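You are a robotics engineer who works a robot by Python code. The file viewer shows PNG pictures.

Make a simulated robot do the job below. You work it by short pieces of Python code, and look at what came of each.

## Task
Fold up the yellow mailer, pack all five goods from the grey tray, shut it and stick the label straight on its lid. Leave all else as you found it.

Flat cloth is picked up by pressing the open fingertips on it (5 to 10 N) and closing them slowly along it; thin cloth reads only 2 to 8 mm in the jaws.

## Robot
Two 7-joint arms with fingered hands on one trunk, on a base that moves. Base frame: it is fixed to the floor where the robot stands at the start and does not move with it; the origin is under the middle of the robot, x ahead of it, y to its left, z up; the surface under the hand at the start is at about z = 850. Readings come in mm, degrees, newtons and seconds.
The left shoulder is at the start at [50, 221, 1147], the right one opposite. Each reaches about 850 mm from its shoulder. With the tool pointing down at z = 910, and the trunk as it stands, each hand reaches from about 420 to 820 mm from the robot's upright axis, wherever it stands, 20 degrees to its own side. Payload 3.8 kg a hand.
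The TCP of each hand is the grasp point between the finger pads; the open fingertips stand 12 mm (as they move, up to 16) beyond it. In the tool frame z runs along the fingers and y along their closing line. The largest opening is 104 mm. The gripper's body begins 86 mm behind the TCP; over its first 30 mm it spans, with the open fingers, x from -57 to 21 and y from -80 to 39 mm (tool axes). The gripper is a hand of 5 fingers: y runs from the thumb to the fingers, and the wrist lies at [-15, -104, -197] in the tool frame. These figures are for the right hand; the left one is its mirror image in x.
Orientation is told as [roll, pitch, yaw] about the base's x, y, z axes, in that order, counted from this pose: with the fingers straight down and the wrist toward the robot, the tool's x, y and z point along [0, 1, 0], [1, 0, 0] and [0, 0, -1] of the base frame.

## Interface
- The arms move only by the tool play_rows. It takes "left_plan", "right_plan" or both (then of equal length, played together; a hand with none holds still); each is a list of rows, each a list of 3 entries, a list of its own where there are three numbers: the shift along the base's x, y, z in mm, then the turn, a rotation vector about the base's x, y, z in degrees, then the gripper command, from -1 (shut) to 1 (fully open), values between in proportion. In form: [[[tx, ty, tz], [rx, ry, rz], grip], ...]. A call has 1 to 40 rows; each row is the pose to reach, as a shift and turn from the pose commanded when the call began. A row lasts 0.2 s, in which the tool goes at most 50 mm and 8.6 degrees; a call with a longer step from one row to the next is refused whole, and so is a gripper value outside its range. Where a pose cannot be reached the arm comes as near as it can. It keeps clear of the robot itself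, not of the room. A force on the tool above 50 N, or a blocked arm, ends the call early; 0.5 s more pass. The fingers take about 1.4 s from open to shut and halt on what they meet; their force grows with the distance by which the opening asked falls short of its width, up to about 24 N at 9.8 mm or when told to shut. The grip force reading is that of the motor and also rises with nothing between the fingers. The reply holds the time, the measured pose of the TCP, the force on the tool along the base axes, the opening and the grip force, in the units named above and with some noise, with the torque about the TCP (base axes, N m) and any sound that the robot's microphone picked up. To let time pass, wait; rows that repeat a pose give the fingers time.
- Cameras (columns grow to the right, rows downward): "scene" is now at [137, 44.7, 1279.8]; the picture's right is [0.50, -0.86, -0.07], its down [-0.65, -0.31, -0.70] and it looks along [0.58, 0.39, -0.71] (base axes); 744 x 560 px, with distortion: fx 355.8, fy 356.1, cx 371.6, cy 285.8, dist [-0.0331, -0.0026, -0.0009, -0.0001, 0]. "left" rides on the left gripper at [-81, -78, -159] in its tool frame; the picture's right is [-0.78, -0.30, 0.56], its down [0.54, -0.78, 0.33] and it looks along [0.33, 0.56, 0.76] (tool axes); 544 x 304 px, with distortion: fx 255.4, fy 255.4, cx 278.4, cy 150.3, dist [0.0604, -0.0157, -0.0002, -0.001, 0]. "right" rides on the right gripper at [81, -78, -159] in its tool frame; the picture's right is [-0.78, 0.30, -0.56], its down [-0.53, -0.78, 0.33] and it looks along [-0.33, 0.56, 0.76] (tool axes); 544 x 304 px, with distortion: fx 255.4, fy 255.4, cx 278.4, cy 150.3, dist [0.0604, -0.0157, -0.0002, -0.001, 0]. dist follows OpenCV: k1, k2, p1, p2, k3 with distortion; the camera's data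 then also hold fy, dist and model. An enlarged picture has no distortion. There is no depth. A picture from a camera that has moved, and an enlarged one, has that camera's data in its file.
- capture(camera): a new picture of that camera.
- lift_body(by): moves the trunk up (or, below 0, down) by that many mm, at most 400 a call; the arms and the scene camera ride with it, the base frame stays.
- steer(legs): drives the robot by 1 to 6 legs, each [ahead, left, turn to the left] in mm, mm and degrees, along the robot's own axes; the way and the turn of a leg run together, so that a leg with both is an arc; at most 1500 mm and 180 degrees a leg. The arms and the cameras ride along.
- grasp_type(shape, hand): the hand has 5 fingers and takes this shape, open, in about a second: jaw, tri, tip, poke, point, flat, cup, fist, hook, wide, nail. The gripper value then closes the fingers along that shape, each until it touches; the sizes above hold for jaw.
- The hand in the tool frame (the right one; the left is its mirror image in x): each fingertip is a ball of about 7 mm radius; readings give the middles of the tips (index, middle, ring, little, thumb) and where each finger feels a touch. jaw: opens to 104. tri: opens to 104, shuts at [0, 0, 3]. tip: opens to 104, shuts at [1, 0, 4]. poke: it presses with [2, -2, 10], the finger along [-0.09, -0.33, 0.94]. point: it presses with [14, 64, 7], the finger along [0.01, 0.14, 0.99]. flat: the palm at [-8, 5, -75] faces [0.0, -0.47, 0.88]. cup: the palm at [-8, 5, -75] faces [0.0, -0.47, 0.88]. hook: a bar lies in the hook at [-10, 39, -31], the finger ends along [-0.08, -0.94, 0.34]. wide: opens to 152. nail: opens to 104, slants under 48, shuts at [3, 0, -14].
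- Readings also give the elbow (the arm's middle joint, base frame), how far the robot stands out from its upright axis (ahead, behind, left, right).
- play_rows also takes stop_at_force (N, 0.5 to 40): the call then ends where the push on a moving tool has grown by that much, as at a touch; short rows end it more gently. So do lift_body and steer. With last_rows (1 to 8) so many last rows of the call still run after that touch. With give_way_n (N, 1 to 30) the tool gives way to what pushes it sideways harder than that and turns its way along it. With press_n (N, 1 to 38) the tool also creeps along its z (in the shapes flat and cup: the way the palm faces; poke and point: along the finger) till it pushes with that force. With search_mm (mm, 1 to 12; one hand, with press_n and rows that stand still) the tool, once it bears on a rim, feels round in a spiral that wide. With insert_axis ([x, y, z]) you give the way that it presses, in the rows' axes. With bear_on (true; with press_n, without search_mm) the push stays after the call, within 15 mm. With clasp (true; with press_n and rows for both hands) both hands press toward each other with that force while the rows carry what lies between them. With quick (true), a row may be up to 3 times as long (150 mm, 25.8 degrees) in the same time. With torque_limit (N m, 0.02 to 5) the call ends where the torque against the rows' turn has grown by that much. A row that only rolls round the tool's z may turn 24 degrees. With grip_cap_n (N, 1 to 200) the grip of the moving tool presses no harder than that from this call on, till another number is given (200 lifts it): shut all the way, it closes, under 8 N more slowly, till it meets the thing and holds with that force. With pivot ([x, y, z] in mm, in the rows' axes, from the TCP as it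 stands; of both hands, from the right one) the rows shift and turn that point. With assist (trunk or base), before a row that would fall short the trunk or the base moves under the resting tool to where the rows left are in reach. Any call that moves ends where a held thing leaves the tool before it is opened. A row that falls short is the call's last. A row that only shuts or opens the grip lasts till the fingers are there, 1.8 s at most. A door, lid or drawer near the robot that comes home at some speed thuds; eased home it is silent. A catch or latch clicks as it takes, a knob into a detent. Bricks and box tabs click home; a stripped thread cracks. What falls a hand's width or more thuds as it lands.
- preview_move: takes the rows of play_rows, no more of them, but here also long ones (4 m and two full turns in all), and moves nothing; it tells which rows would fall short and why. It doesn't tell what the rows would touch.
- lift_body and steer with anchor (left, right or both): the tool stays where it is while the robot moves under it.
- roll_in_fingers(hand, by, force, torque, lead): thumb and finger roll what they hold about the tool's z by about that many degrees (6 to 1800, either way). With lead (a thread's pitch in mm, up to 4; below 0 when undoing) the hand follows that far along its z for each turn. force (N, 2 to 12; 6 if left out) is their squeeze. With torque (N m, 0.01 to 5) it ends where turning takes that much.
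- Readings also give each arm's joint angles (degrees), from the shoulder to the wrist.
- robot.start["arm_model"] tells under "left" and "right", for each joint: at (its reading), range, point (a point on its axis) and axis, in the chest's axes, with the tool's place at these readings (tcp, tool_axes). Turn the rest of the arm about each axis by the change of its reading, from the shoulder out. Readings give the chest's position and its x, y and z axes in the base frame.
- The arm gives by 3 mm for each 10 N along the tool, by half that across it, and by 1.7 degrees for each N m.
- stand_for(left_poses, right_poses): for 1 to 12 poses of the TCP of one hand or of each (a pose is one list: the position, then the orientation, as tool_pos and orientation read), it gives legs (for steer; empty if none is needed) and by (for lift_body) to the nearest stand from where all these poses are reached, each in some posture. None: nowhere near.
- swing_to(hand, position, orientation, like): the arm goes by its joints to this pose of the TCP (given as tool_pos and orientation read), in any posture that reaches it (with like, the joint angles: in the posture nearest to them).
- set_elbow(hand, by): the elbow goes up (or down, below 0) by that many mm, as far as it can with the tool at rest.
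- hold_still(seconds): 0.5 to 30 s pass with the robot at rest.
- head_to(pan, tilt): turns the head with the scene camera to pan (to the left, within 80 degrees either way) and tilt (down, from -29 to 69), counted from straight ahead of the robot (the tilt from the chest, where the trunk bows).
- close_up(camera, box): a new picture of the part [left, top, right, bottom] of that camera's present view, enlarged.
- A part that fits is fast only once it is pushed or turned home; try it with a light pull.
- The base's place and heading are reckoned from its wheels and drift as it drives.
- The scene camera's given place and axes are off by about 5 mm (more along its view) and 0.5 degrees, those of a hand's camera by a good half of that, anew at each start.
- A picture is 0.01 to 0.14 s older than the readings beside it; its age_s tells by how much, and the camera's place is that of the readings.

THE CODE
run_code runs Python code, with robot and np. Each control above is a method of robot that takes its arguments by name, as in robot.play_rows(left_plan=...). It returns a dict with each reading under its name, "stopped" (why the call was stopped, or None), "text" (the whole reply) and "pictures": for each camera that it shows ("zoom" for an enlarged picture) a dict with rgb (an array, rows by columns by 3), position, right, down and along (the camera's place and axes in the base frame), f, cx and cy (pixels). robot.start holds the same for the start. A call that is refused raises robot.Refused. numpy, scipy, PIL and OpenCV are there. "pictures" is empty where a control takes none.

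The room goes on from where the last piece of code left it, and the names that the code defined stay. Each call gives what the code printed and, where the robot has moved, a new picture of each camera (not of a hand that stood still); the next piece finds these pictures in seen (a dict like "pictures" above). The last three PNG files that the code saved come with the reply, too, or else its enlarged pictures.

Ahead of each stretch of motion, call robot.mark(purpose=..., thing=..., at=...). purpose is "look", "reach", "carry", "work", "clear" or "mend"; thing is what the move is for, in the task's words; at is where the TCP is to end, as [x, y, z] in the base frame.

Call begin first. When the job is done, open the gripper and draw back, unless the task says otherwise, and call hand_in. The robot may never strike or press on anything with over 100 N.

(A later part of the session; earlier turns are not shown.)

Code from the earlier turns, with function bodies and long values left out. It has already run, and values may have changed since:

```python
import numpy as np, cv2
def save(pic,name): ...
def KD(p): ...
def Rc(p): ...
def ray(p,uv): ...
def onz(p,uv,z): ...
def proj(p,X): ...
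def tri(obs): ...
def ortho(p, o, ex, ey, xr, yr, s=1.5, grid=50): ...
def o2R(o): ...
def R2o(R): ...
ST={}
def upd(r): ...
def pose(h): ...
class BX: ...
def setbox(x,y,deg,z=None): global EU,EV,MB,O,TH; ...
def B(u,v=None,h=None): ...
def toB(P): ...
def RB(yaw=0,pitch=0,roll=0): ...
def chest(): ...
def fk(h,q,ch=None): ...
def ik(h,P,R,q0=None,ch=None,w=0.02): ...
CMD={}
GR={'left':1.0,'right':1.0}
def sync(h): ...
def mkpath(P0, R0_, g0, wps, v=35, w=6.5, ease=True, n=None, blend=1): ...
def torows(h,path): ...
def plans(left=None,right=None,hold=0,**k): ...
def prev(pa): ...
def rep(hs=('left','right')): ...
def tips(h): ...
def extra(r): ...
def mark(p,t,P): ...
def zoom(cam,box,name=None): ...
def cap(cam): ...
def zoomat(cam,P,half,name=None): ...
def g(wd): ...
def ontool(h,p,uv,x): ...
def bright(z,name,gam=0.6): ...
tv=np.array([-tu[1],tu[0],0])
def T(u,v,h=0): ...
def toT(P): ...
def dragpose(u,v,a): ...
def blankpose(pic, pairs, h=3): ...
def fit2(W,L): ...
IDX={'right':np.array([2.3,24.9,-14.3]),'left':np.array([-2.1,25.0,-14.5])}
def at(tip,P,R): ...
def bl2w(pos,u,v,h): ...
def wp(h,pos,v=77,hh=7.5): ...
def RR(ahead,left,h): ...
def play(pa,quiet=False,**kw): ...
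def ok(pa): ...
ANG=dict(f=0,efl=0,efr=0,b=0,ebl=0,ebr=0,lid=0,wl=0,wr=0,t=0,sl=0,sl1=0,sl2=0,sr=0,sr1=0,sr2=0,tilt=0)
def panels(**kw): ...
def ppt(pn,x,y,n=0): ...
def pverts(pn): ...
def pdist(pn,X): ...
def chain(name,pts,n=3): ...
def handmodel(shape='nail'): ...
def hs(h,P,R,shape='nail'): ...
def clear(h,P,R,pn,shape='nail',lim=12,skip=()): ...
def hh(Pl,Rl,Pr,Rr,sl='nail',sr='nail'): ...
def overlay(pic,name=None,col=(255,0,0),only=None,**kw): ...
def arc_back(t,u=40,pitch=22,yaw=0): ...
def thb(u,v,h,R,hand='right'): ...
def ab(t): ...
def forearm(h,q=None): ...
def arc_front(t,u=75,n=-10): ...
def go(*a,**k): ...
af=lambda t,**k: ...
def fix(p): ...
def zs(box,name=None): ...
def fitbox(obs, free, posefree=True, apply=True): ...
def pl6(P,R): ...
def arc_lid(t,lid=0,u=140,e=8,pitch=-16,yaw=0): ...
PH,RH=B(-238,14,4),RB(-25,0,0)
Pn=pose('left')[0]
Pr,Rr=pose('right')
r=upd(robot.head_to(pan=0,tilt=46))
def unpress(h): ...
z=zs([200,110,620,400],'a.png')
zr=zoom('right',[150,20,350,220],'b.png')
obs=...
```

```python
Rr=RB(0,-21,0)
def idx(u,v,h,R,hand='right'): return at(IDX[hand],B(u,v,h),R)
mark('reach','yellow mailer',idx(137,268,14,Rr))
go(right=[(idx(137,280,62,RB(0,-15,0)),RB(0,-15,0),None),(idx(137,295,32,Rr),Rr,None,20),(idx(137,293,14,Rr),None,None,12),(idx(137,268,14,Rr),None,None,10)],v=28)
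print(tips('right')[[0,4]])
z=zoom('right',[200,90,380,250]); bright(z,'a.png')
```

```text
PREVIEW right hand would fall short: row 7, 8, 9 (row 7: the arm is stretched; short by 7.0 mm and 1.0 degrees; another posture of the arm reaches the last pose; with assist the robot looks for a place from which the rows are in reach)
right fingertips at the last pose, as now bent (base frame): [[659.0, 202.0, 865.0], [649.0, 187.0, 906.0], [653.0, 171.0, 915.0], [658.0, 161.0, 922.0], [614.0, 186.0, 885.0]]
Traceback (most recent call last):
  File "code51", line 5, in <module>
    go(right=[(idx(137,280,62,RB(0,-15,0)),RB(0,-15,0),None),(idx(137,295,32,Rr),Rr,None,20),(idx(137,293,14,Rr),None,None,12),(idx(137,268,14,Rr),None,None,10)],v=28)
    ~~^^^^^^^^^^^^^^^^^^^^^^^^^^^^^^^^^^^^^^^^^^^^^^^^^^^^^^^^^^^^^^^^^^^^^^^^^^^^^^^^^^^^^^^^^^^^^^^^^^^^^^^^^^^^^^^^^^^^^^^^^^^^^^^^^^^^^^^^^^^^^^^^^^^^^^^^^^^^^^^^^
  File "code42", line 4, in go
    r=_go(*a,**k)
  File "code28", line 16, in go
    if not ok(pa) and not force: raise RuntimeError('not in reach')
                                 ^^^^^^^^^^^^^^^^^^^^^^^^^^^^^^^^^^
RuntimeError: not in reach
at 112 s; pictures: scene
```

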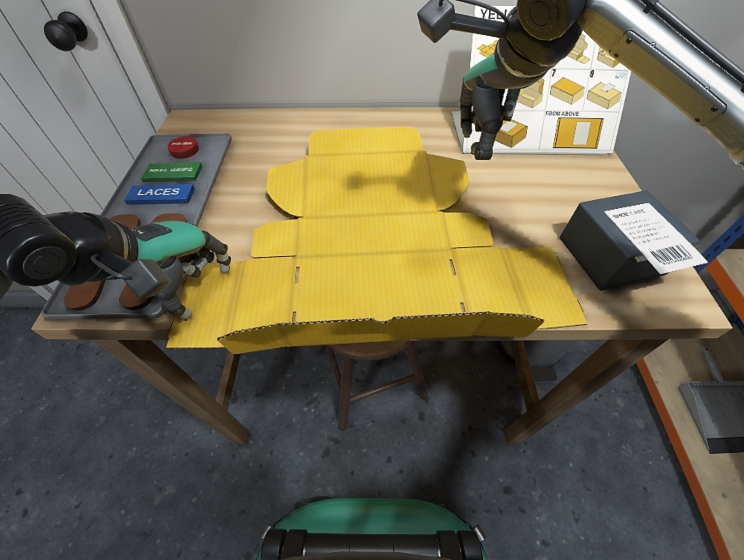

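```python
Rr=RB(0,-17,0)
go(right=[(idx(146,276,62,RB(0,-13,0)),RB(0,-13,0),None),(idx(146,287,34,Rr),Rr,None,20),(idx(146,286,14,Rr),None,None,12),(idx(144,266,14,Rr),None,None,10)],v=28)
print(tips('right')[[0,4]])
z=zoom('right',[200,90,380,250]); bright(z,'a.png')
```

```text
> left_still pressing with: 24
  > left_touch: [[-3.4, 44.8, 11.1], -, -, -, [-0.7, -47.6, 9.6]]
  > right_touch: [[1.9, 25.8, -20.5], [-9.7, 24.8, -22.9], -, -, -]
  > right joints allow a turn about the tool's z of: [40.0, -40.0]
right uvh [147.8 235.5   8.4] ypr [ -0.1 -16.7   0.1] F [2.2 2.7 0.5] w 36.8 gf 0.1 q [80, 16, -62, 48, 54, -76, 23]
[[146.5 263.7  12.6]
 [145.7 215.4  30.3]]
at 115 s; pictures: scene, right, a.png
```

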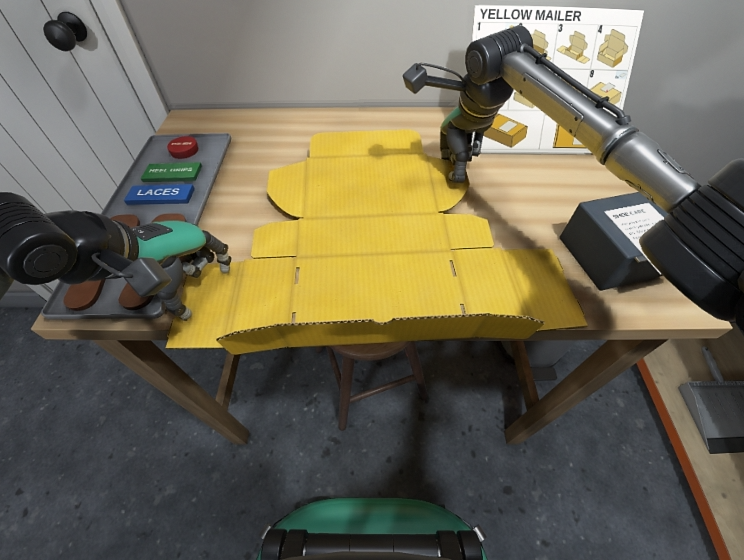

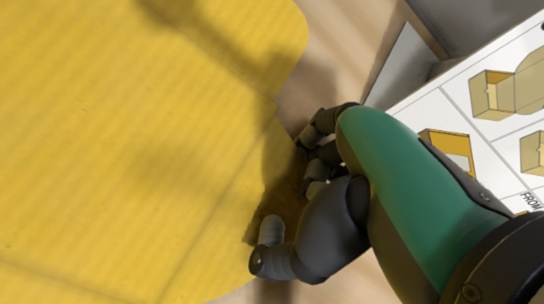

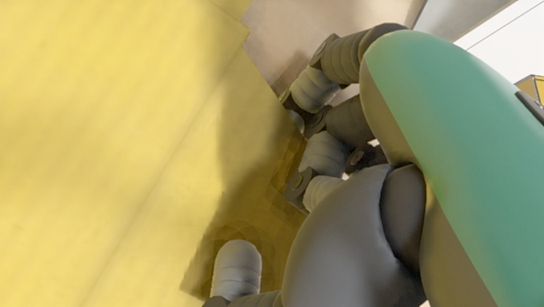

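```python
def tipoff(h,k,wd):
    y=np.interp(wd,[0,36,48,58,70,98],[7,25,30.8,35.8,42.3,57.5]); z=np.interp(wd,[0,36,48,58,70,98],[-14,-14.4,-14,-7.3,2.3,1.8])
    x=(1.8 if h=='right' else -1.8)*np.interp(wd,[36,58],[1,0.4])
    return np.array([x,y,z]) if k=='i' else np.array([x*0.7,-y-1.2,z])
def al(t,wd=58,pitch=0,lid=None,u=143,e=8,yaw=0):
    if lid is None: lid=np.interp(t,[8,25,60,150],[-1,10,12,12])
    pn=panels(b=t,lid=lid); yy=137-23*(u-110)/66
    c=ppt(pn['lid'],u,yy-e,-9.8); R=RB(yaw,pitch,0)
    return (at(tipoff('right','i',wd),B(c),R),R,g(wd))
W=[al(9,42,-16,0)+(5,),al(11,48,-14,2)+(6,),al(14,53,-12,4)+(8,),al(18,58,-10,7)+(10,),al(26,58,-7),al(35,58,-4),al(45,58,0)]
for w_ in W: print(toB(w_[0]))
mark('work','yellow mailer',W[-1][0])
go(right=W,v=16,hold=2); print(tips('right')[[0,4]],ST['right_fingertips'])
z=zs([200,30,620,380]); overlay(z,'a.png',b=45,lid=12)
```

```text
[144.5 235.4  17. ]
[144.2 231.5  27.6]
[144.  227.3  44.1]
[143.7 219.9  65.5]
[143.7 206.2  93.7]
[143.7 189.  117.8]
[143.7 165.3 140.3]
  > left_mean force: [-3.58, -2.5, 24.64]
  > left_still pressing with: 24
  > left_touch: [[-2.8, 45.9, 10.2], -, -, -, [0.9, -47.1, 9.7]]
  > right_mean force: [1.75, 0.39, -0.47]
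  > right_touch: [[0.7, 31.8, -11.4], -, -, -, -]
  > right joints allow a turn about the tool's z of: [120.0, -120.0]
right uvh [143.7 162.4 142.1] ypr [-0.3 -0.   0.1] F [ 0.6  1.9 -0.7] w 57.9 gf 0.1 q [79, 39, -59, 98, 50, -84, 45]
[[143.3 198.3 148.1]
 [143.3 125.4 149.3]] [[0.6, 35.9, -6.0], [-9.0, -3.5, -47.1], [-24.4, -7.8, -55.2], [-36.2, -8.0, -62.0], [0.3, -37.0, -7.2]]
at 119 s; pictures: scene, right, a.png
```

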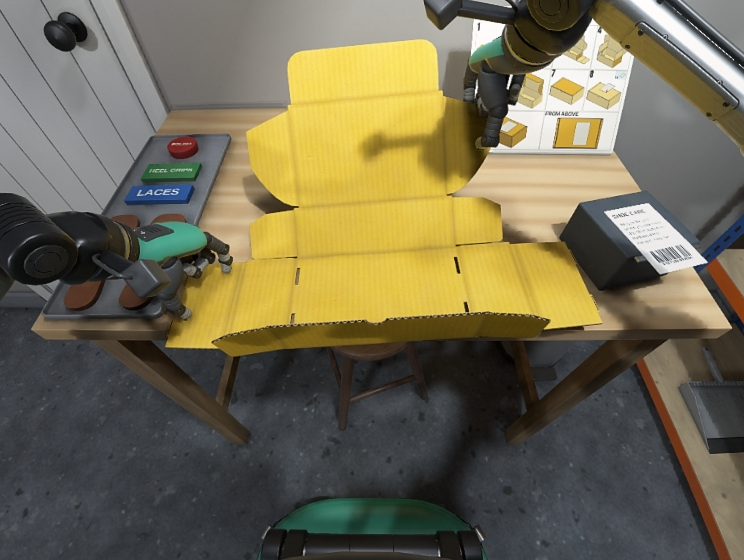

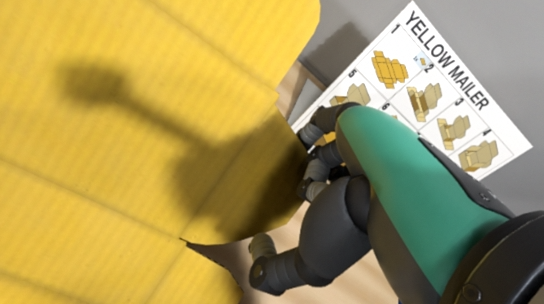

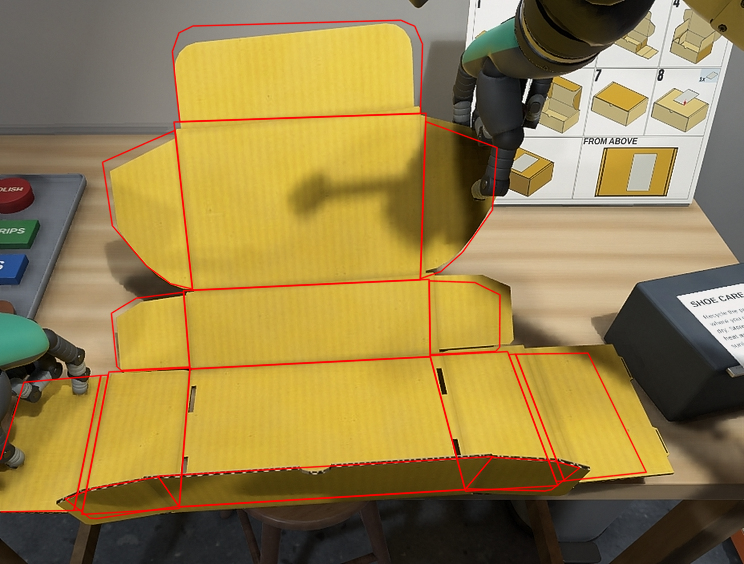

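```python
_hm=handmodel
def handmodel(shape='nail'):
    if shape=='nail': shape=('n',36)
    if isinstance(shape,tuple):
        wd=shape[1]; b=[x for x in _hm(50) if x[0] in('palm','cam')]
        ti=tipoff('right','i',wd); tt=tipoff('right','t',wd); sl=np.radians(np.interp(wd,[48,58,70,98],[21,45,75,95]))
        di=ti+19*np.array([0,np.cos(sl),-np.sin(sl)]); dt=tt+23*np.array([0,-np.cos(sl),-np.sin(sl)])
        f=[('itip',np.r_[ti,7.])]+chain('idx',[np.r_[(ti+di)/2,7.5],np.r_[di,9],(1,min(di[1]+13,58),-42,10),(0,32,-82,11)])
        f+=[('ttip',np.r_[tt,7.5])]+chain('thb',[np.r_[(tt+dt)/2,8],np.r_[dt,10],(0,dt[1]*0.5-23,-58,13),(0,-35,-95,18)])
        for x,dz in((-9,0),(-25,-8),(-38,-14)): f+=chain('curl',[(x,-4,-47+dz,7),(x-1,9,-33+dz,9),(x-2,30,-34+dz,10),(x-5,28,-85,10)],2)
        return b+f
    return _hm(shape)
def al2(t):
    e=np.interp(t,[90,110,125,140,147],[8,14,28,45,50]); p=np.interp(t,[70,100,125,140],[0,-8,-22,-30]); lid=np.interp(t,[60,110,147],[10,10,9])
    return al(t,58,p,lid,u=140,e=e),lid
ts=(55,65,75,85,95,105,115,125,133,140,147)
q=None
for t in ts:
    (P,R,_),lid=al2(t); q,e1,e2=ik('right',P,R,q)
    print(t,toB(P),q,round(e1,1),clear('right',P,R,panels(b=t,lid=lid),shape=('n',58),lim=8))
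pa=plans(right=[al2(t)[0] for t in ts],v=18); print(ok(pa))
```

```text
55 [140.7 140.7 159.9] [ 79.9  41.1 -57.6 102.6  52.  -87.7  46.7] 0.0 {('itip', 'wr'): 2.8, ('idx', 'wr'): 5.6}
65 [140.7 110.5 175.1] [ 80.   44.1 -56.  109.4  54.1 -91.3  49.5] 0.0 {('itip', 'wr'): 2.8, ('idx', 'wr'): 7.1}
75 [140.7  78.  185.7] [ 80.2  46.6 -54.3 115.2  57.4 -95.2  52.1] 0.0 {('itip', 'wr'): 2.8}
85 [140.7  44.2 191.4] [ 80.3  48.6 -52.6 120.1  61.8 -99.3  54.7] 0.0 {('itip', 'wr'): 2.8}
95 [140.7  10.7 189.7] [  79.6   50.8  -51.2  125.    65.9 -102.2   57.7] 0.0 {('itip', 'wr'): 2.8}
105 [140.7 -20.8 182. ] [  78.5   52.5  -50.2  128.6   70.5 -104.8   60.4] 0.0 {('itip', 'wr'): 2.8}
115 [140.7 -47.2 167.7] [  77.    53.4  -50.2  130.2   74.9 -106.8   62.4] 0.0 {('itip', 'wr'): 2.8}
125 [140.7 -66.7 147.6] [  74.7   54.1  -51.1  130.7   77.6 -107.5   63.5] 0.0 {('itip', 'wr'): 2.8}
133 [140.7 -76.9 129. ] [  72.6   54.3  -52.5  130.2   78.7 -107.3   63.6] 0.0 {('itip', 'wr'): 2.8}
140 [140.7 -82.6 112.5] [  70.9   54.1  -53.9  128.8   79.3 -107.2   63.1] 0.0 {('itip', 'wr'): 2.8}
147 [140.7 -89.   95. ] [  68.6   55.5  -55.   130.6   77.3 -105.    63.4] 0.0 {('itip', 'wr'): 2.8}
True
at 119 s; pictures: scene
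```

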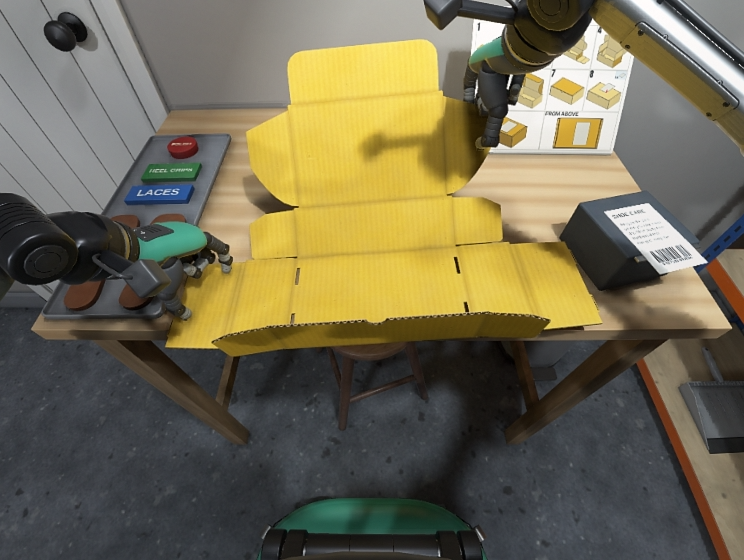

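```python
mark('work','yellow mailer',al2(147)[0][0])
go(right=[al2(t)[0] for t in(55,65,75,85,95,105,115)],v=20,hold=2)
z=fix(cap('scene')); overlay(z,'a.png',b=115,lid=10)
```

```text
> left_mean force: [-3.54, -0.3, 24.3]
  > left_still pressing with: 24
  > left_touch: [[-3.4, 45.4, 10.1], -, -, -, [0.1, -47.1, 9.5]]
  > right_mean force: [0.72, -0.04, 1.03]
  > right_touch: [[3.0, 35.6, 1.5], -, -, -, -]
  > right joints allow a turn about the tool's z of: [140.0, -210.0]
right uvh [141.4 -49.1 168.3] ypr [ -0.1 -16.1  -0. ] F [0.1 0.6 0.6] w 57.9 gf 0.0 q [81, 55, -54, 131, 77, -104, 63]
at 123 s; pictures: scene, right, a.png
```

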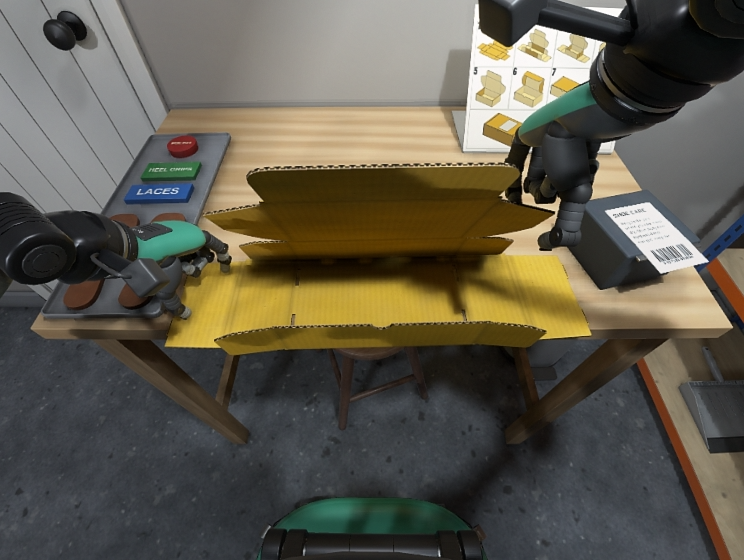

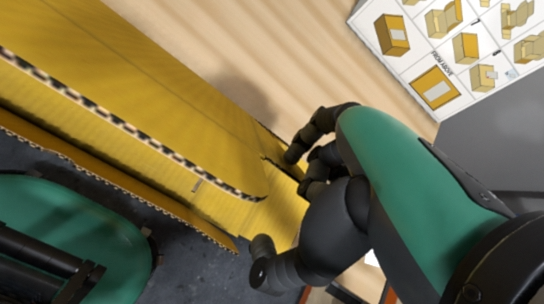

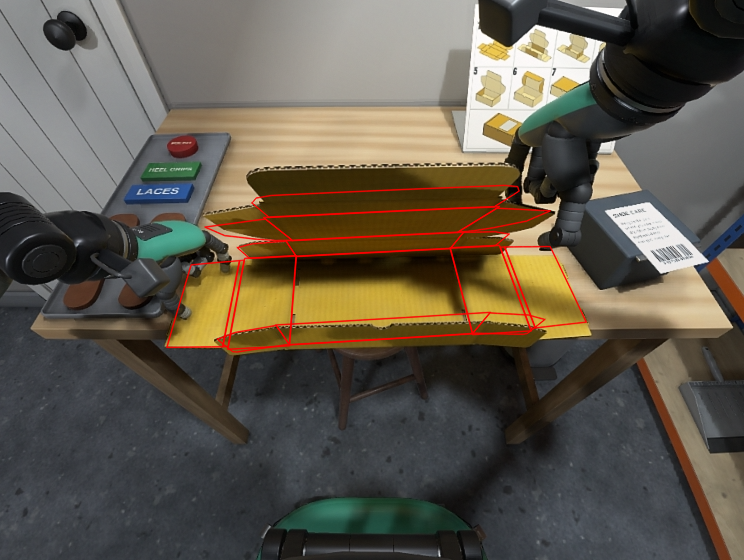

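```python
z=zs([150,150,620,400],'a.png')
z0=fix(cap('scene'))
obs=[(z0,(591,335),'sr2',(-68.5,72.5)),(z0,(165,346),'sl2',(-68.5,72.5)),(z0,(214,337),'efl',(57,70)),(z0,(546,331),'efr',(57,70)),(z0,(382,324),'f',(0,75))]
fitbox(obs,[])
mark('work','yellow mailer',al2(150)[0][0])
go(right=[al2(t)[0] for t in(125,133,140,146,151)],v=14,hold=4)
z=zs([150,150,620,480]); overlay(z,'b.png',b=150,lid=10)
```

```text
centre T [13.  54.4  0. ] ang 1.7 {} res mm [1.5 2.7 2.5 0.5 0.8]
  > left_mean force: [-3.43, -0.51, 24.16]
  > left_still pressing with: 24
  > left_touch: [[-2.9, 46.5, 10.1], -, -, -, [-0.4, -46.3, 10.0]]
  > right_mean force: [0.96, -0.39, 6.01]
  > right_touch: [[3.3, 34.0, 1.8], -, -, -, -]
  > right joints allow a turn about the tool's z of: [130.0, -220.0]
right uvh [139.6 -94.2  89.5] ypr [ -0.1 -29.4  -0. ] F [0.8 2.  5.4] w 57.7 gf 0.0 q [74, 60, -62, 135, 79, -100, 69]
at 126 s; pictures: scene, right, a.png, b.png
```

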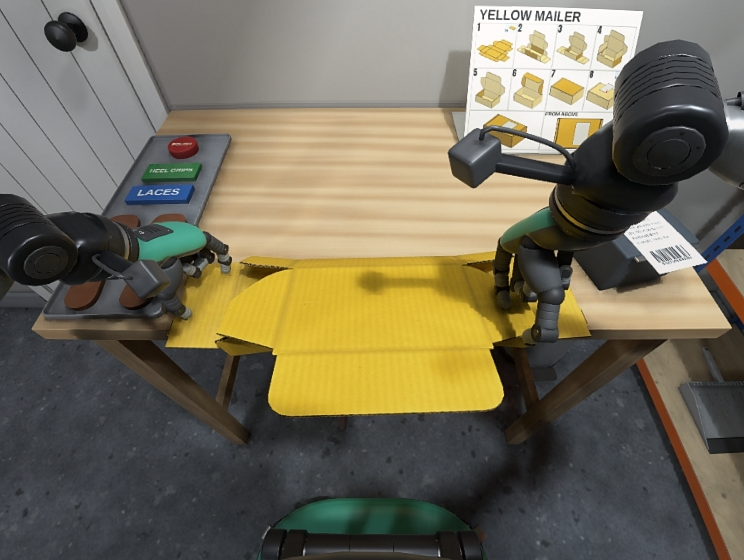

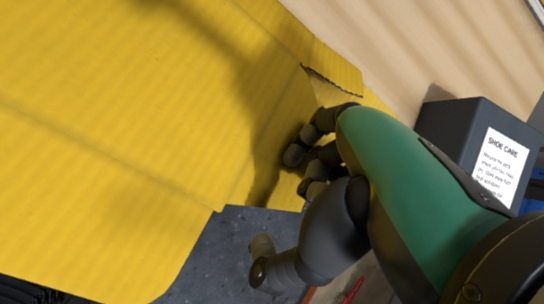

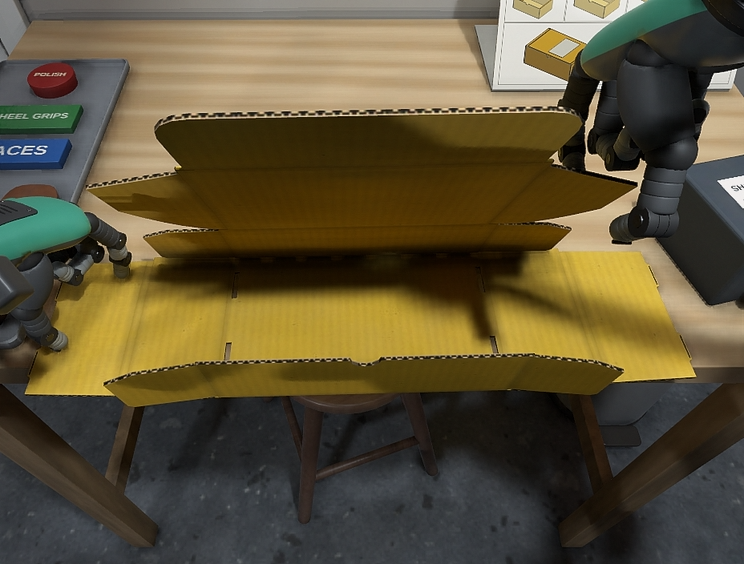

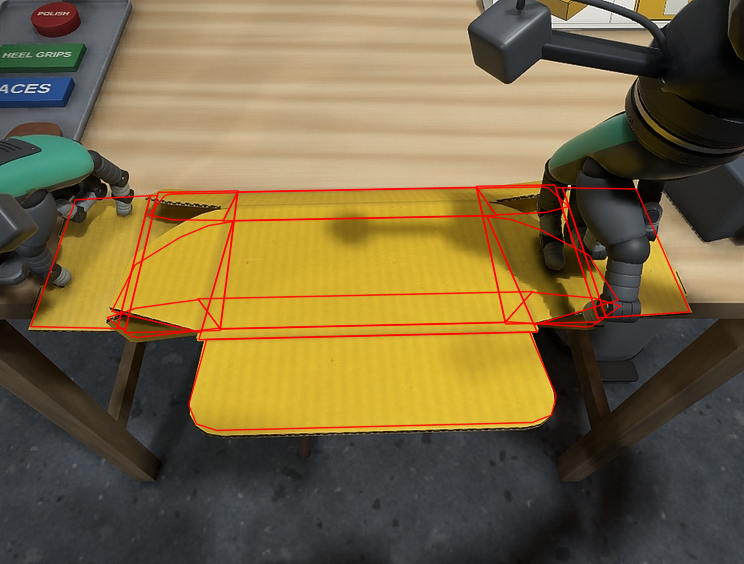

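```python
obs=[(z,(220,210),'lid',(-110,0)),(z,(496,203),'lid',(110,0)),(z,(197,340),'lid',(-110,143.5)),(z,(537,333),'lid',(110,143.5)),(z,(151,198),'ebl',(57,70))]
ANG.update(b=130,lid=40); fitbox(obs,['b','lid','ebl'],posefree=False)
Rr=RB(0,-29,0)
def onlid(b,u,y=10,n=-9.5):
    o=ppt(panels(b=b)['b'],0,75); d=np.array([0,-88,78.])-o; ang=np.degrees(np.arctan2(d[2],d[1]))
    return at(tipoff('right','i',58),B(ppt(panels(b=b,lid=ang-b)['lid'],u,y,n)),Rr)
b0=ANG['b']; print(toB(onlid(b0,92)),toB(onlid(150,92)))
mark('work','yellow mailer',onlid(148,92))
go(right=[(onlid(b0,120,50,-11),Rr,None),(onlid(b0+2,92,12),None,None)],v=20,quiet=True)
go(right=[(onlid(140,92),None,None),(onlid(147,92),None,None),(onlid(156,92),None,None)],v=5,ease=False,stop_at_force=7)
print(tips('right')[0])
z=zs([150,150,620,480]); overlay(z,'b.png',b=149,lid=12)
```

```text
centre T [13.  54.4  0. ] ang 1.7 {'b': 142.2, 'lid': 23.0, 'ebl': -6.0} res mm [10.8  8.3  3.   2.6  4.4]
[ 92.7 -26.6  71.3] [ 92.7 -31.2  63.5]
  > left_still pressing with: 24
  > left_touch: [[-1.1, 42.2, 9.7], -, -, -, [4.8, -44.1, 9.8]]
  > right_touch: [[1.8, 28.0, -0.8], -, -, -, -]
  > right joints allow a turn about the tool's z of: [140.0, -200.0]
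  > left_still pressing with: 24
  > left_touch: [[-3.2, 44.1, 10.5], -, -, -, [3.4, -41.8, 9.7]]
  > right_touch: [[3.1, 41.3, 3.9], -, -, -, -]
  > right joints allow a turn about the tool's z of: [140.0, -200.0]
  > stopped in row 4 (right hand): the force on the tool changed by as much as was asked; the commanded pose now lies on the row's line, as far along as the tool got
STOPPED stopped in row 4 (right hand): the force on the tool changed by as much as was asked; the commanded pose now lies on the row's line, as far along as the tool got
right uvh [ 98.8 -28.5  77.5] ypr [ -1.8 -27.4  -0.9] F [ 5.1 -1.   8.4] w 58.8 gf 0.1 q [76, 45, -66, 121, 71, -102, 69]
[98.7 10.3 62.6]
at 129 s; pictures: scene, right, b.png
```

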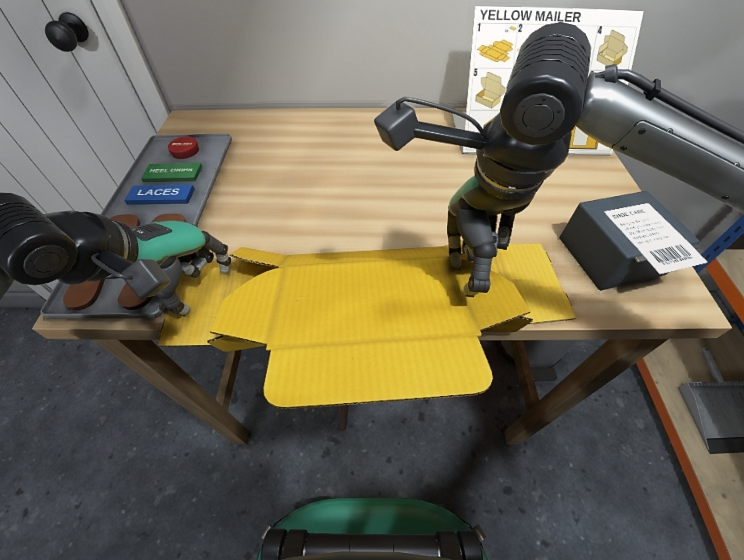

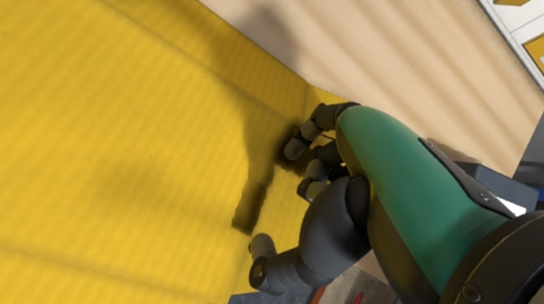

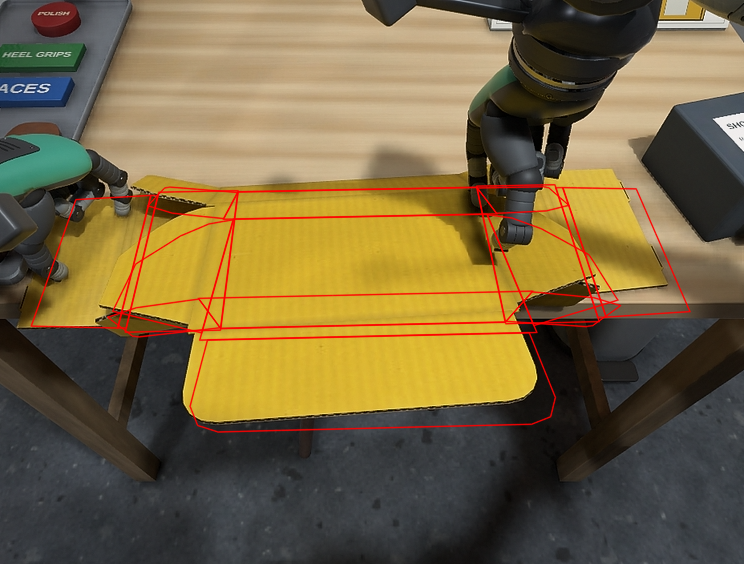

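```python
obs=[(z,(667,284),'sr2',(-68.5,72.5)),(z,(613,169),'sr2',(68.5,72.5)),(z,(20,327),'sl2',(-68.5,72.5))]
fitbox(obs,[]); rep(); print(tips('right')[0],tips('left')[[0,4]])
Pr,Rr=pose('right'); sync('right')
def al3(t):
    e=np.interp(t,[90,110,125,140],[10,16,28,45]); p=np.interp(t,[70,100,125,140],[0,-8,-22,-29]); lid=np.interp(t,[70,110,140],[8,10,12])
    return al(t,58,p,lid,u=142,e=e)
W=[(Pr+[0,0,8],None,None,8),al3(138)+(14,)]+[al3(t) for t in(130,120,110,100,90,80,70)]
print([toB(w[0]) for w in W])
mark('clear','yellow mailer',W[-1][0])
go(right=W,v=22,hold=2)
z=zs([150,0,620,400]); overlay(z,'b.png',b=78,lid=5)
```

```text
centre T [ 0.6 66.8  0. ] ang 4.6 {} res mm [0.6 1.1 0.4]
left uvh [-228.4    8.9   12.9] ypr [-26.2  -0.    0.5] F [-7.1 -0.9 24.9] w 70.1 gf 0.0 q [5, 55, -4, 132, 48, -72, 16]
right uvh [108.6 -46.7  77.5] ypr [ -4.7 -27.4  -0.9] F [ 5.1 -1.3  8.4] w 58.8 gf 0.1 q [76, 45, -66, 121, 71, -102, 69]
[110.5  -8.   62.6] [[-209.3   45.5   11.3]
 [-250.9  -22.8   12.1]]
[array([108.6, -46.7,  85.5]), array([142.7, -83.2, 113.3]), array([142.7, -75.2, 133.3]), array([142.7, -58.1, 156. ]), array([142.7, -34.1, 174.3]), array([142.7,  -3.4, 183.8]), array([142.7,  29.7, 189.5]), array([142.7,  64.3, 186.3]), array([142.7,  98. , 177. ])]
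  > left_mean force: [1.65, 4.67, 24.33]
  > left_still pressing with: 24
  > left_touch: [[-2.4, 45.1, 10.0], -, -, -, [2.5, -45.5, 9.8]]
  > right_mean force: [0.17, -0.03, 0.02]
  > right joints allow a turn about the tool's z of: [150.0, -150.0]
right uvh [140.1  96.5 175.7] ypr [ 0.6 -0.7 -0.2] F [-0.3 -0.1 -0.1] w 58.1 gf 0.0 q [84, 45, -61, 110, 57, -90, 52]
at 133 s; pictures: scene, right, b.png
```

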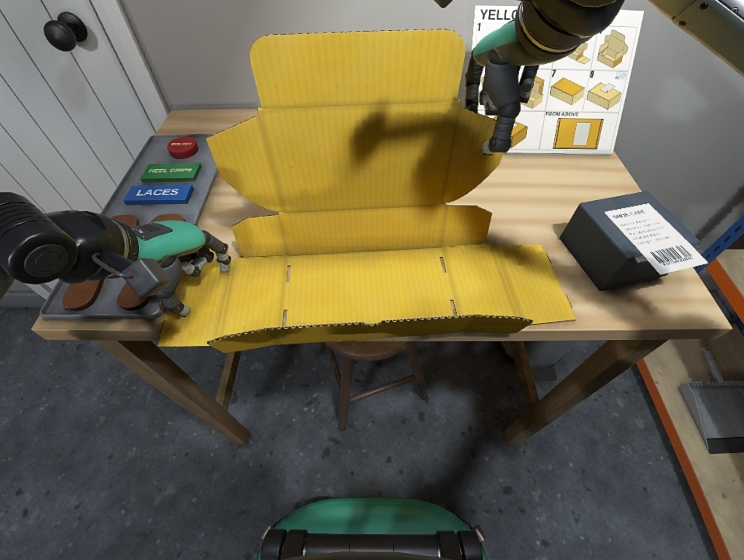

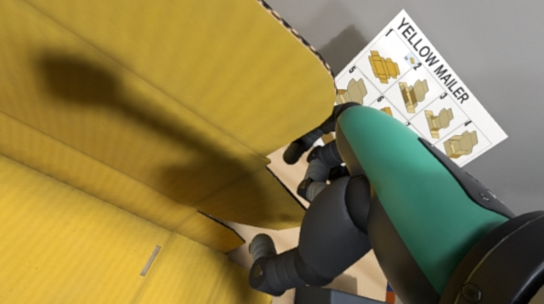

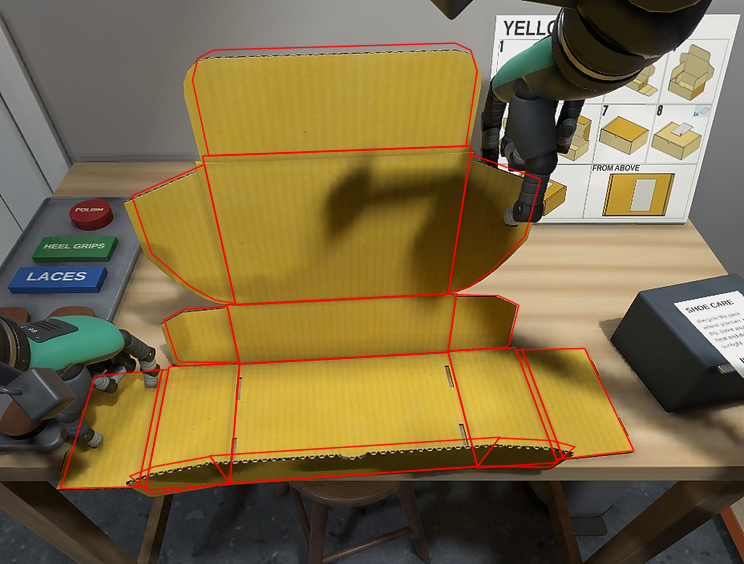

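```python
z1=zs([150,0,620,400]); 
za=zs([150,180,390,362],'a.png'); zb=zs([370,180,610,362],'b.png'); zc=zs([190,15,520,265],'c.png')
```

```text
at 133 s; pictures: a.png, b.png, c.png
```

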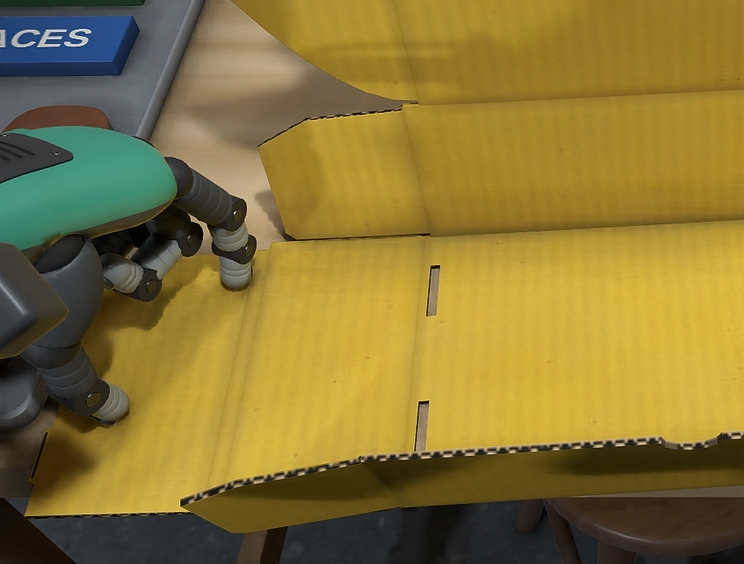

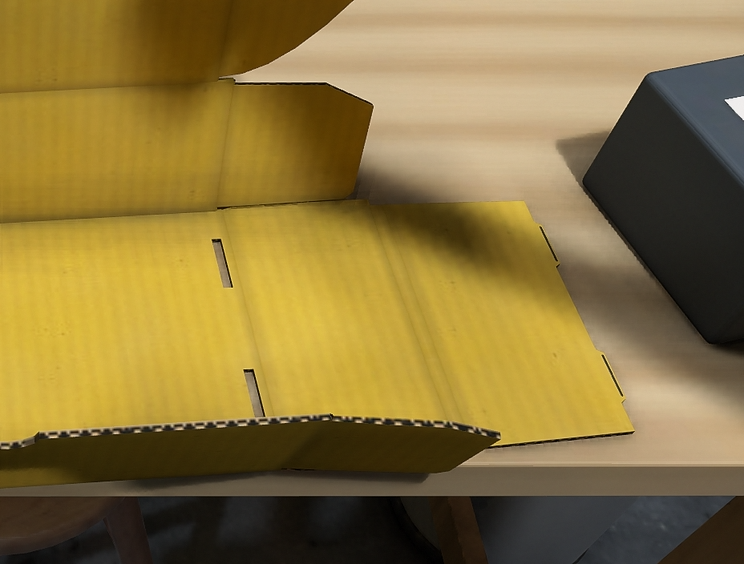

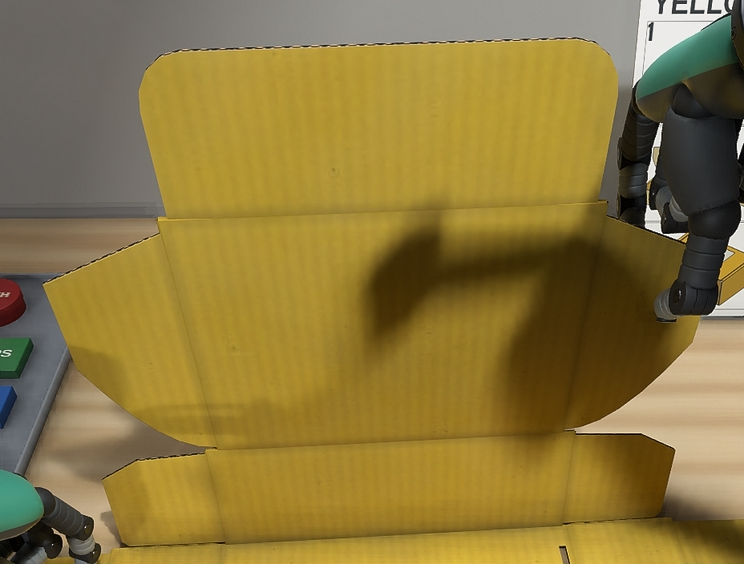

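```python
ANG.update(b=78,lid=8,f=75,ebl=0)
obs=[(zb,(633,431),'sr2',(-68.5,72.5)),(zb,(525,201),'sr2',(68.5,72.5)),(za,(26,515),'sl2',(-68.5,72.5)),(za,(272,243),'sl',(76,78.5)),(zb,(366,200),'sr',(76,78.5)),
(za,(182,499),'efl',(57,70)),(za,(360,456),'f',(-118.7,75)),(zb,(331,414),'f',(118.7,75)),(zb,(500,433),'efr',(57,70)),
(za,(258,148),'ebl',(57,70)),(za,(403,105),'b',(-118.7,75)),(zb,(234,79),'b',(118.7,75)),(zb,(373,106),'ebr',(57,70)),(za,(428,235),'base',(-118.7,74.5)),(zb,(219,208),'base',(118.7,74.5)),
(zc,(158,218),'lid',(-110,143.5)),(zc,(607,202),'lid',(110,143.5)),(zc,(44,285),'wl',(114,66)),(zc,(378,46),'t',(0,69.5))]
fitbox(obs,['f','b','lid','efl','efr','ebl','ebr','wl','t'])
print('table edge in box frame',toB(T(-280,3)),toB(T(0,3)),toB(T(280,3)))
save(np.concatenate([overlay(za),overlay(zb)],1),'a.png')
```

```text
centre T [-1.5 65.5  0. ] ang 4.5 {'f': 76.1, 'b': 79.1, 'lid': 8.3, 'efl': -5.5, 'efr': -5.4, 'ebl': 0.3, 'ebr': -0.4, 'wl': 2.5, 't': 2.1} res mm [0.9 1.8 0.4 0.5 0.4 0.8 0.  0.4 0.1 1.1 0.8 0.5 0.5 1.1 1.8 2.1 1.5 0.6 2.1]
table edge in box frame [-282.6  -40.4    0. ] [ -3.5 -62.4   0. ] [275.7 -84.5   0. ]
at 133 s; pictures: a.png
```

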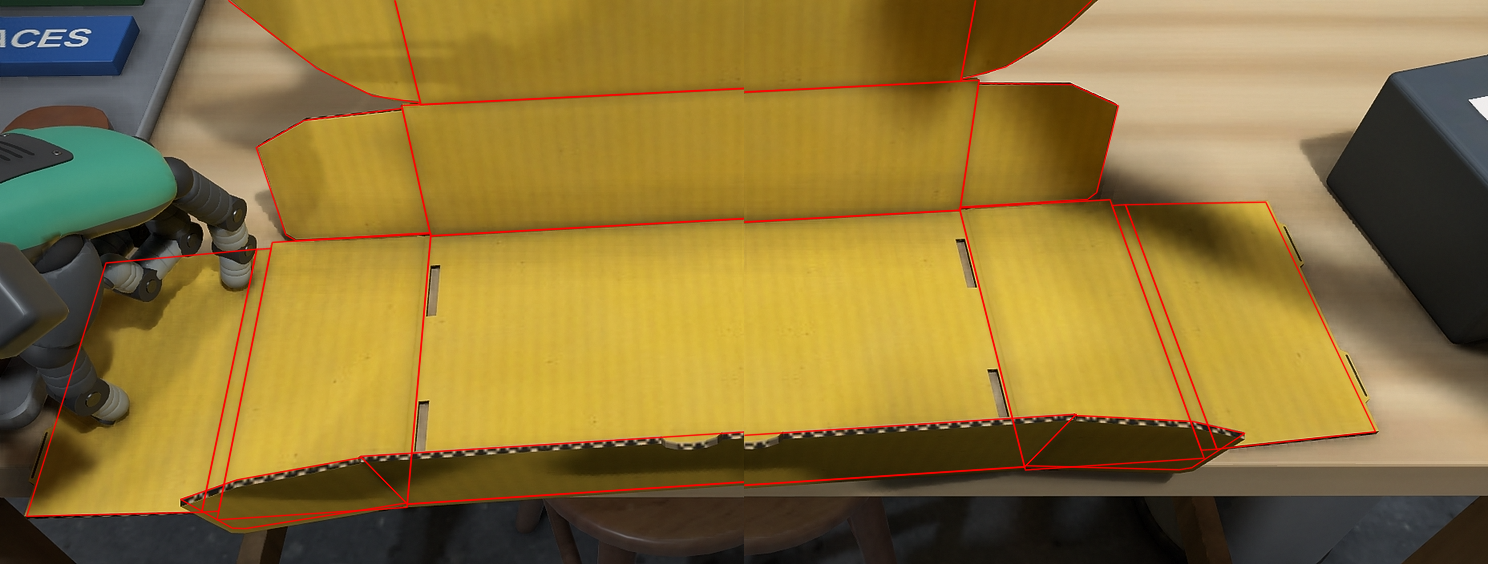

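```python
h6=r'''
def jaw(h,k,wd):
    y=wd/2+7.3; s=1 if h=='right' else -1
    return np.array([6.*s,y,3.5]) if k=='i' else (np.array([-11.*s,y,4.]) if k=='m' else np.array([0,-y-0.5,2.5]))
def sg(h): return 1 if h=='right' else -1
def sn(h): return 'r' if h=='right' else 'l'
def ear_back(h,phi,wall=None,wd=62,x=47,r=54,n=-10):
    s=sg(h); k='eb'+sn(h); wall=ANG['b'] if wall is None else wall
    pn=panels(**{k:phi,'b':wall}); c=ppt(pn[k],x,r,n)
    roll=s*np.interp(phi,[0,30,100],[42,38,0]); pitch=np.interp(phi,[0,90,150],[0,0,14])
    R=RB(0,pitch,roll); return at(jaw(h,'i',wd),B(c),R),R,g(wd),pn
def ear_front(h,phi,wall=None,wd=62,x=38,r=53,n=-10.5):
    s=sg(h); k='ef'+sn(h); wall=ANG['f'] if wall is None else wall
    pn=panels(**{k:phi,'f':wall}); c=ppt(pn[k],x,r,n)
    R=RB(s*np.interp(phi,[0,90,150],[70,85,95]),42,0); return at(jaw(h,'t',wd),B(c),R),R,g(wd),pn
'''
open('h6.py','w').write(h6); exec(h6)
PHr,RHr=B(105,-12,13),RB(80,0,0)
c0,C0=chest()
for nm,ch in(('now',(c0,C0)),('up',(c0+[0,0,120]-15*tv,C0))):
    print(nm); q=None
    for phi,wall in((0,79),(30,88),(60,90),(90,82),(120,72),(150,64)):
        P,R,_,pn=ear_back('left',phi,wall); q,e1,e2=ik('left',P,R,q,ch)
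        print(' b',phi,toB(P),q,round(e1,1),clear('left',P,R,pn,shape=62,lim=5) if nm=='now' else '',hh(P,R,PHr,RHr,62,('n',70)))
    for phi,wall in((-5,76),(30,88),(60,90),(90,80),(120,70),(150,64)):
        P,R,_,pn=ear_front('left',phi,wall); q,e1,e2=ik('left',P,R,q,ch)
        print(' f',phi,toB(P),q,round(e1,1),clear('left',P,R,pn,shape=62,lim=5) if nm=='now' else '',hh(P,R,PHr,RHr,62,('n',70)))
    q,e1,e2=ik('right',PHr,RHr,None,ch); print(' hold',q,e1,clear('right',PHr,RHr,panels(),shape=('n',70),lim=20))
```

```text
now
 b 0 [-179.5   55.    45.3] [  3.2  37.4   5.2 123.8  59.7 -63.8  36.4] 0.0 {('itip', 'ebl'): 3.2, ('fin', 'ebl'): 3.7} (209, 'ttip', 'idx')
 b 30 [-177.3   19.5   49.2] [ -3.1  38.2   8.2 132.4  55.6 -66.4  39.6] 0.0 {('itip', 'ebl'): 3.2} (207, 'ttip', 'idx')
 b 60 [-161.2   -5.6   50.5] [  4.   41.8  -3.3 141.1  38.4 -80.2  48.7] 0.0 {('itip', 'ebl'): 3.1} (188, 'itip', 'idx')
 b 90 [-135.   -10.7   59.5] [  23.2   36.4  -24.6  141.3   22.  -101.7   50.6] 0.0 {('itip', 'ebl'): 3.0, ('fin', 'ebl'): 2.8} (162, 'itip', 'idx')
 b 120 [-106.4    1.4   62. ] [  29.4   32.5  -37.2  139.5    7.6 -103.6   51.6] 0.0 {('itip', 'ebl'): 2.9, ('fin', 'ebl'): 2.9} (134, 'cam', 'palm')
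 b 150 [-82.9  25.   54.5] [ 30.4  31.  -43.5 135.7  -2.1 -97.1  54. ] 0.0 {('itip', 'ebl'): 2.9} (104, 'cam', 'palm')
 f -5 [-145.1  -89.    63.5] [ 36.3 100.4 -66.6 136.   20.1  29.1  39.2] 0.0 {('ttip', 'efl'): 2.9, ('thb', 'efl'): 1.9} (165, 'itip', 'idx')
 f 30 [-143.6  -51.4   68.9] [ 38.6  92.1 -60.8 126.9   1.5  32.9  60.8] 0.0 {('ttip', 'efl'): 2.8} (154, 'itip', 'idx')
 f 60 [-127.5  -29.1   68.3] [ 44.4  83.3 -61.5 120.1 -11.7  37.   73.9] 0.0 {('ttip', 'efl'): 2.8} (134, 'itip', 'idx')
 f 90 [-102.1  -26.5   76.9] [ 49.5  77.4 -63.  117.9 -19.6  39.6  82.2] 0.0 {('ttip', 'efl'): 2.8} (111, 'itip', 'idx')
 f 120 [-74.1 -39.4  83.5] [ 53.   73.  -64.7 118.4 -24.7  40.8  87.2] 0.0 {('ttip', 'efl'): 2.8} (90, 'itip', 'idx')
 f 150 [-51.  -61.5  80.1] [ 54.2  69.7 -66.7 119.4 -28.1  41.9  89. ] 0.0 {('ttip', 'efl'): 3.0} (74, 'itip', 'idx')
 hold [ 56.6  53.6 -56.8 113.2  88.8 -66.3 -36.2] 0.008882156713205858 {('itip', 'base'): 1.2, ('idx', 'base'): 9.9, ('ttip', 'sr'): 0.7, ('thb', 'sr'): 11.3}
up
 b 0 [-179.5   55.    45.3] [  0.9  32.2  -2.4 107.9  59.3 -49.6  21.5] 0.0  (209, 'ttip', 'idx')
 b 30 [-177.3   19.5   49.2] [ -6.3  32.6  -0.3 117.1  52.2 -51.2  26.1] 0.0  (207, 'ttip', 'idx')
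 b 60 [-161.2   -5.6   50.5] [ -5.7  30.2  -7.1 127.4  26.8 -63.8  35.7] 0.0  (188, 'itip', 'idx')
 b 90 [-135.   -10.7   59.5] [  4.   25.7 -21.6 129.6   5.  -81.3  38.9] 0.0  (162, 'itip', 'idx')
 b 120 [-106.4    1.4   62. ] [  7.   22.2 -30.7 127.4 -10.  -80.7  41.5] 0.0  (134, 'cam', 'palm')
 b 150 [-82.9  25.   54.5] [  8.2  19.9 -34.9 122.1 -18.8 -73.2  45.7] 0.0  (104, 'cam', 'palm')
 f -5 [-145.1  -89.    63.5] [-10.7  73.3 -26.  116.7  -9.1  31.4  50.2] 0.0  (165, 'itip', 'idx')
 f 30 [-143.6  -51.4   68.9] [  6.8  68.9 -35.2 108.6 -21.2  38.4  64.6] 0.0  (154, 'itip', 'idx')
 f 60 [-127.5  -29.1   68.3] [ 18.4  62.9 -41.5 101.9 -29.5  44.3  72.5] 0.0  (134, 'itip', 'idx')
 f 90 [-102.1  -26.5   76.9] [ 25.2  59.2 -45.5 100.2 -34.7  47.4  77.6] 0.0  (111, 'itip', 'idx')
 f 120 [-74.1 -39.4  83.5] [ 29.1  56.5 -48.7 101.1 -38.5  48.9  80.9] 0.0  (90, 'itip', 'idx')
 f 150 [-51.  -61.5  80.1] [ 30.8  54.1 -51.6 101.8 -41.5  50.4  82. ] 0.0  (74, 'itip', 'idx')
 hold [ 49.3  47.5 -63.1  99.2  84.3 -56.1 -48.1] 0.01071611677498962 {('itip', 'base'): 1.2, ('idx', 'base'): 9.9, ('ttip', 'sr'): 0.7, ('thb', 'sr'): 11.3}
at 133 s; pictures: none, as the robot has not moved
```

```python
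SH={'left':'n','right':'n'}
def shp(h,gg): 
    wd=(gg+1)*52
    return ('n',max(wd,0)) if SH[h]=='n' else max(wd,0.)
def chk(pa,lim=8,pn=None,skip=()):
    pn=panels() if pn is None else pn; out={}
    for h,p in pa.items():
        for i,(P,R,gg) in enumerate(p):
            for k,v_ in clear(h,P,R,pn,shape=shp(h,gg),lim=lim,skip=skip).items():
                if v_<out.get((h[0],)+k,(99,))[0]: out[(h[0],)+k]=(v_,i)
    N=len(list(pa.values())[0]); m=(999,)
    for i in range(N):
        a=pa['left'][i] if 'left' in pa else pose('left')+(GR['left'],); b=pa['right'][i] if 'right' in pa else pose('right')+(GR['right'],)
        x=hh(a[0],a[1],b[0],b[1],shp('left',a[2]),shp('right',b[2]))+(i,)
        if x[0]<m[0]: m=x
    print(N,'rows; near:',out,'hands',m)
unpress('left'); sync('right')
Pl=pose('left')[0]
PHr,RHr=B(105,-12,26),RB(80,0,0)
L=[(Pl+[0,0,20],None,g(76),14),(B(-240,30,55),RB(-10,0,-20),g(80),20)]
Rw=[(B(200,92,180),RB(5,0,0),None),(B(190,10,135),RB(45,0,0),g(70)),(B(110,-12,70),RHr,None),(PHr,None,None,18)]
pa=plans(left=L,right=Rw); chk(pa); print(ok(pa))
```

```text
18 rows; near: {('l', 'itip', 'sl'): (1.8, 2), ('l', 'idx', 'sl'): (1.3, 0), ('l', 'itip', 'sl1'): (-4.3, 2), ('l', 'idx', 'sl1'): (-3.2, 0), ('l', 'itip', 'sl2'): (-4.8, 1), ('l', 'idx', 'sl2'): (-3.2, 0), ('l', 'ttip', 'sl2'): (-5.3, 1), ('l', 'thb', 'sl2'): (-1.8, 0), ('r', 'itip', 'wr'): (0.1, 4), ('r', 'idx', 'wr'): (-9.1, 5)} hands (273, 'cam', 'cam', 0)
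True
at 133 s; pictures: scene
```

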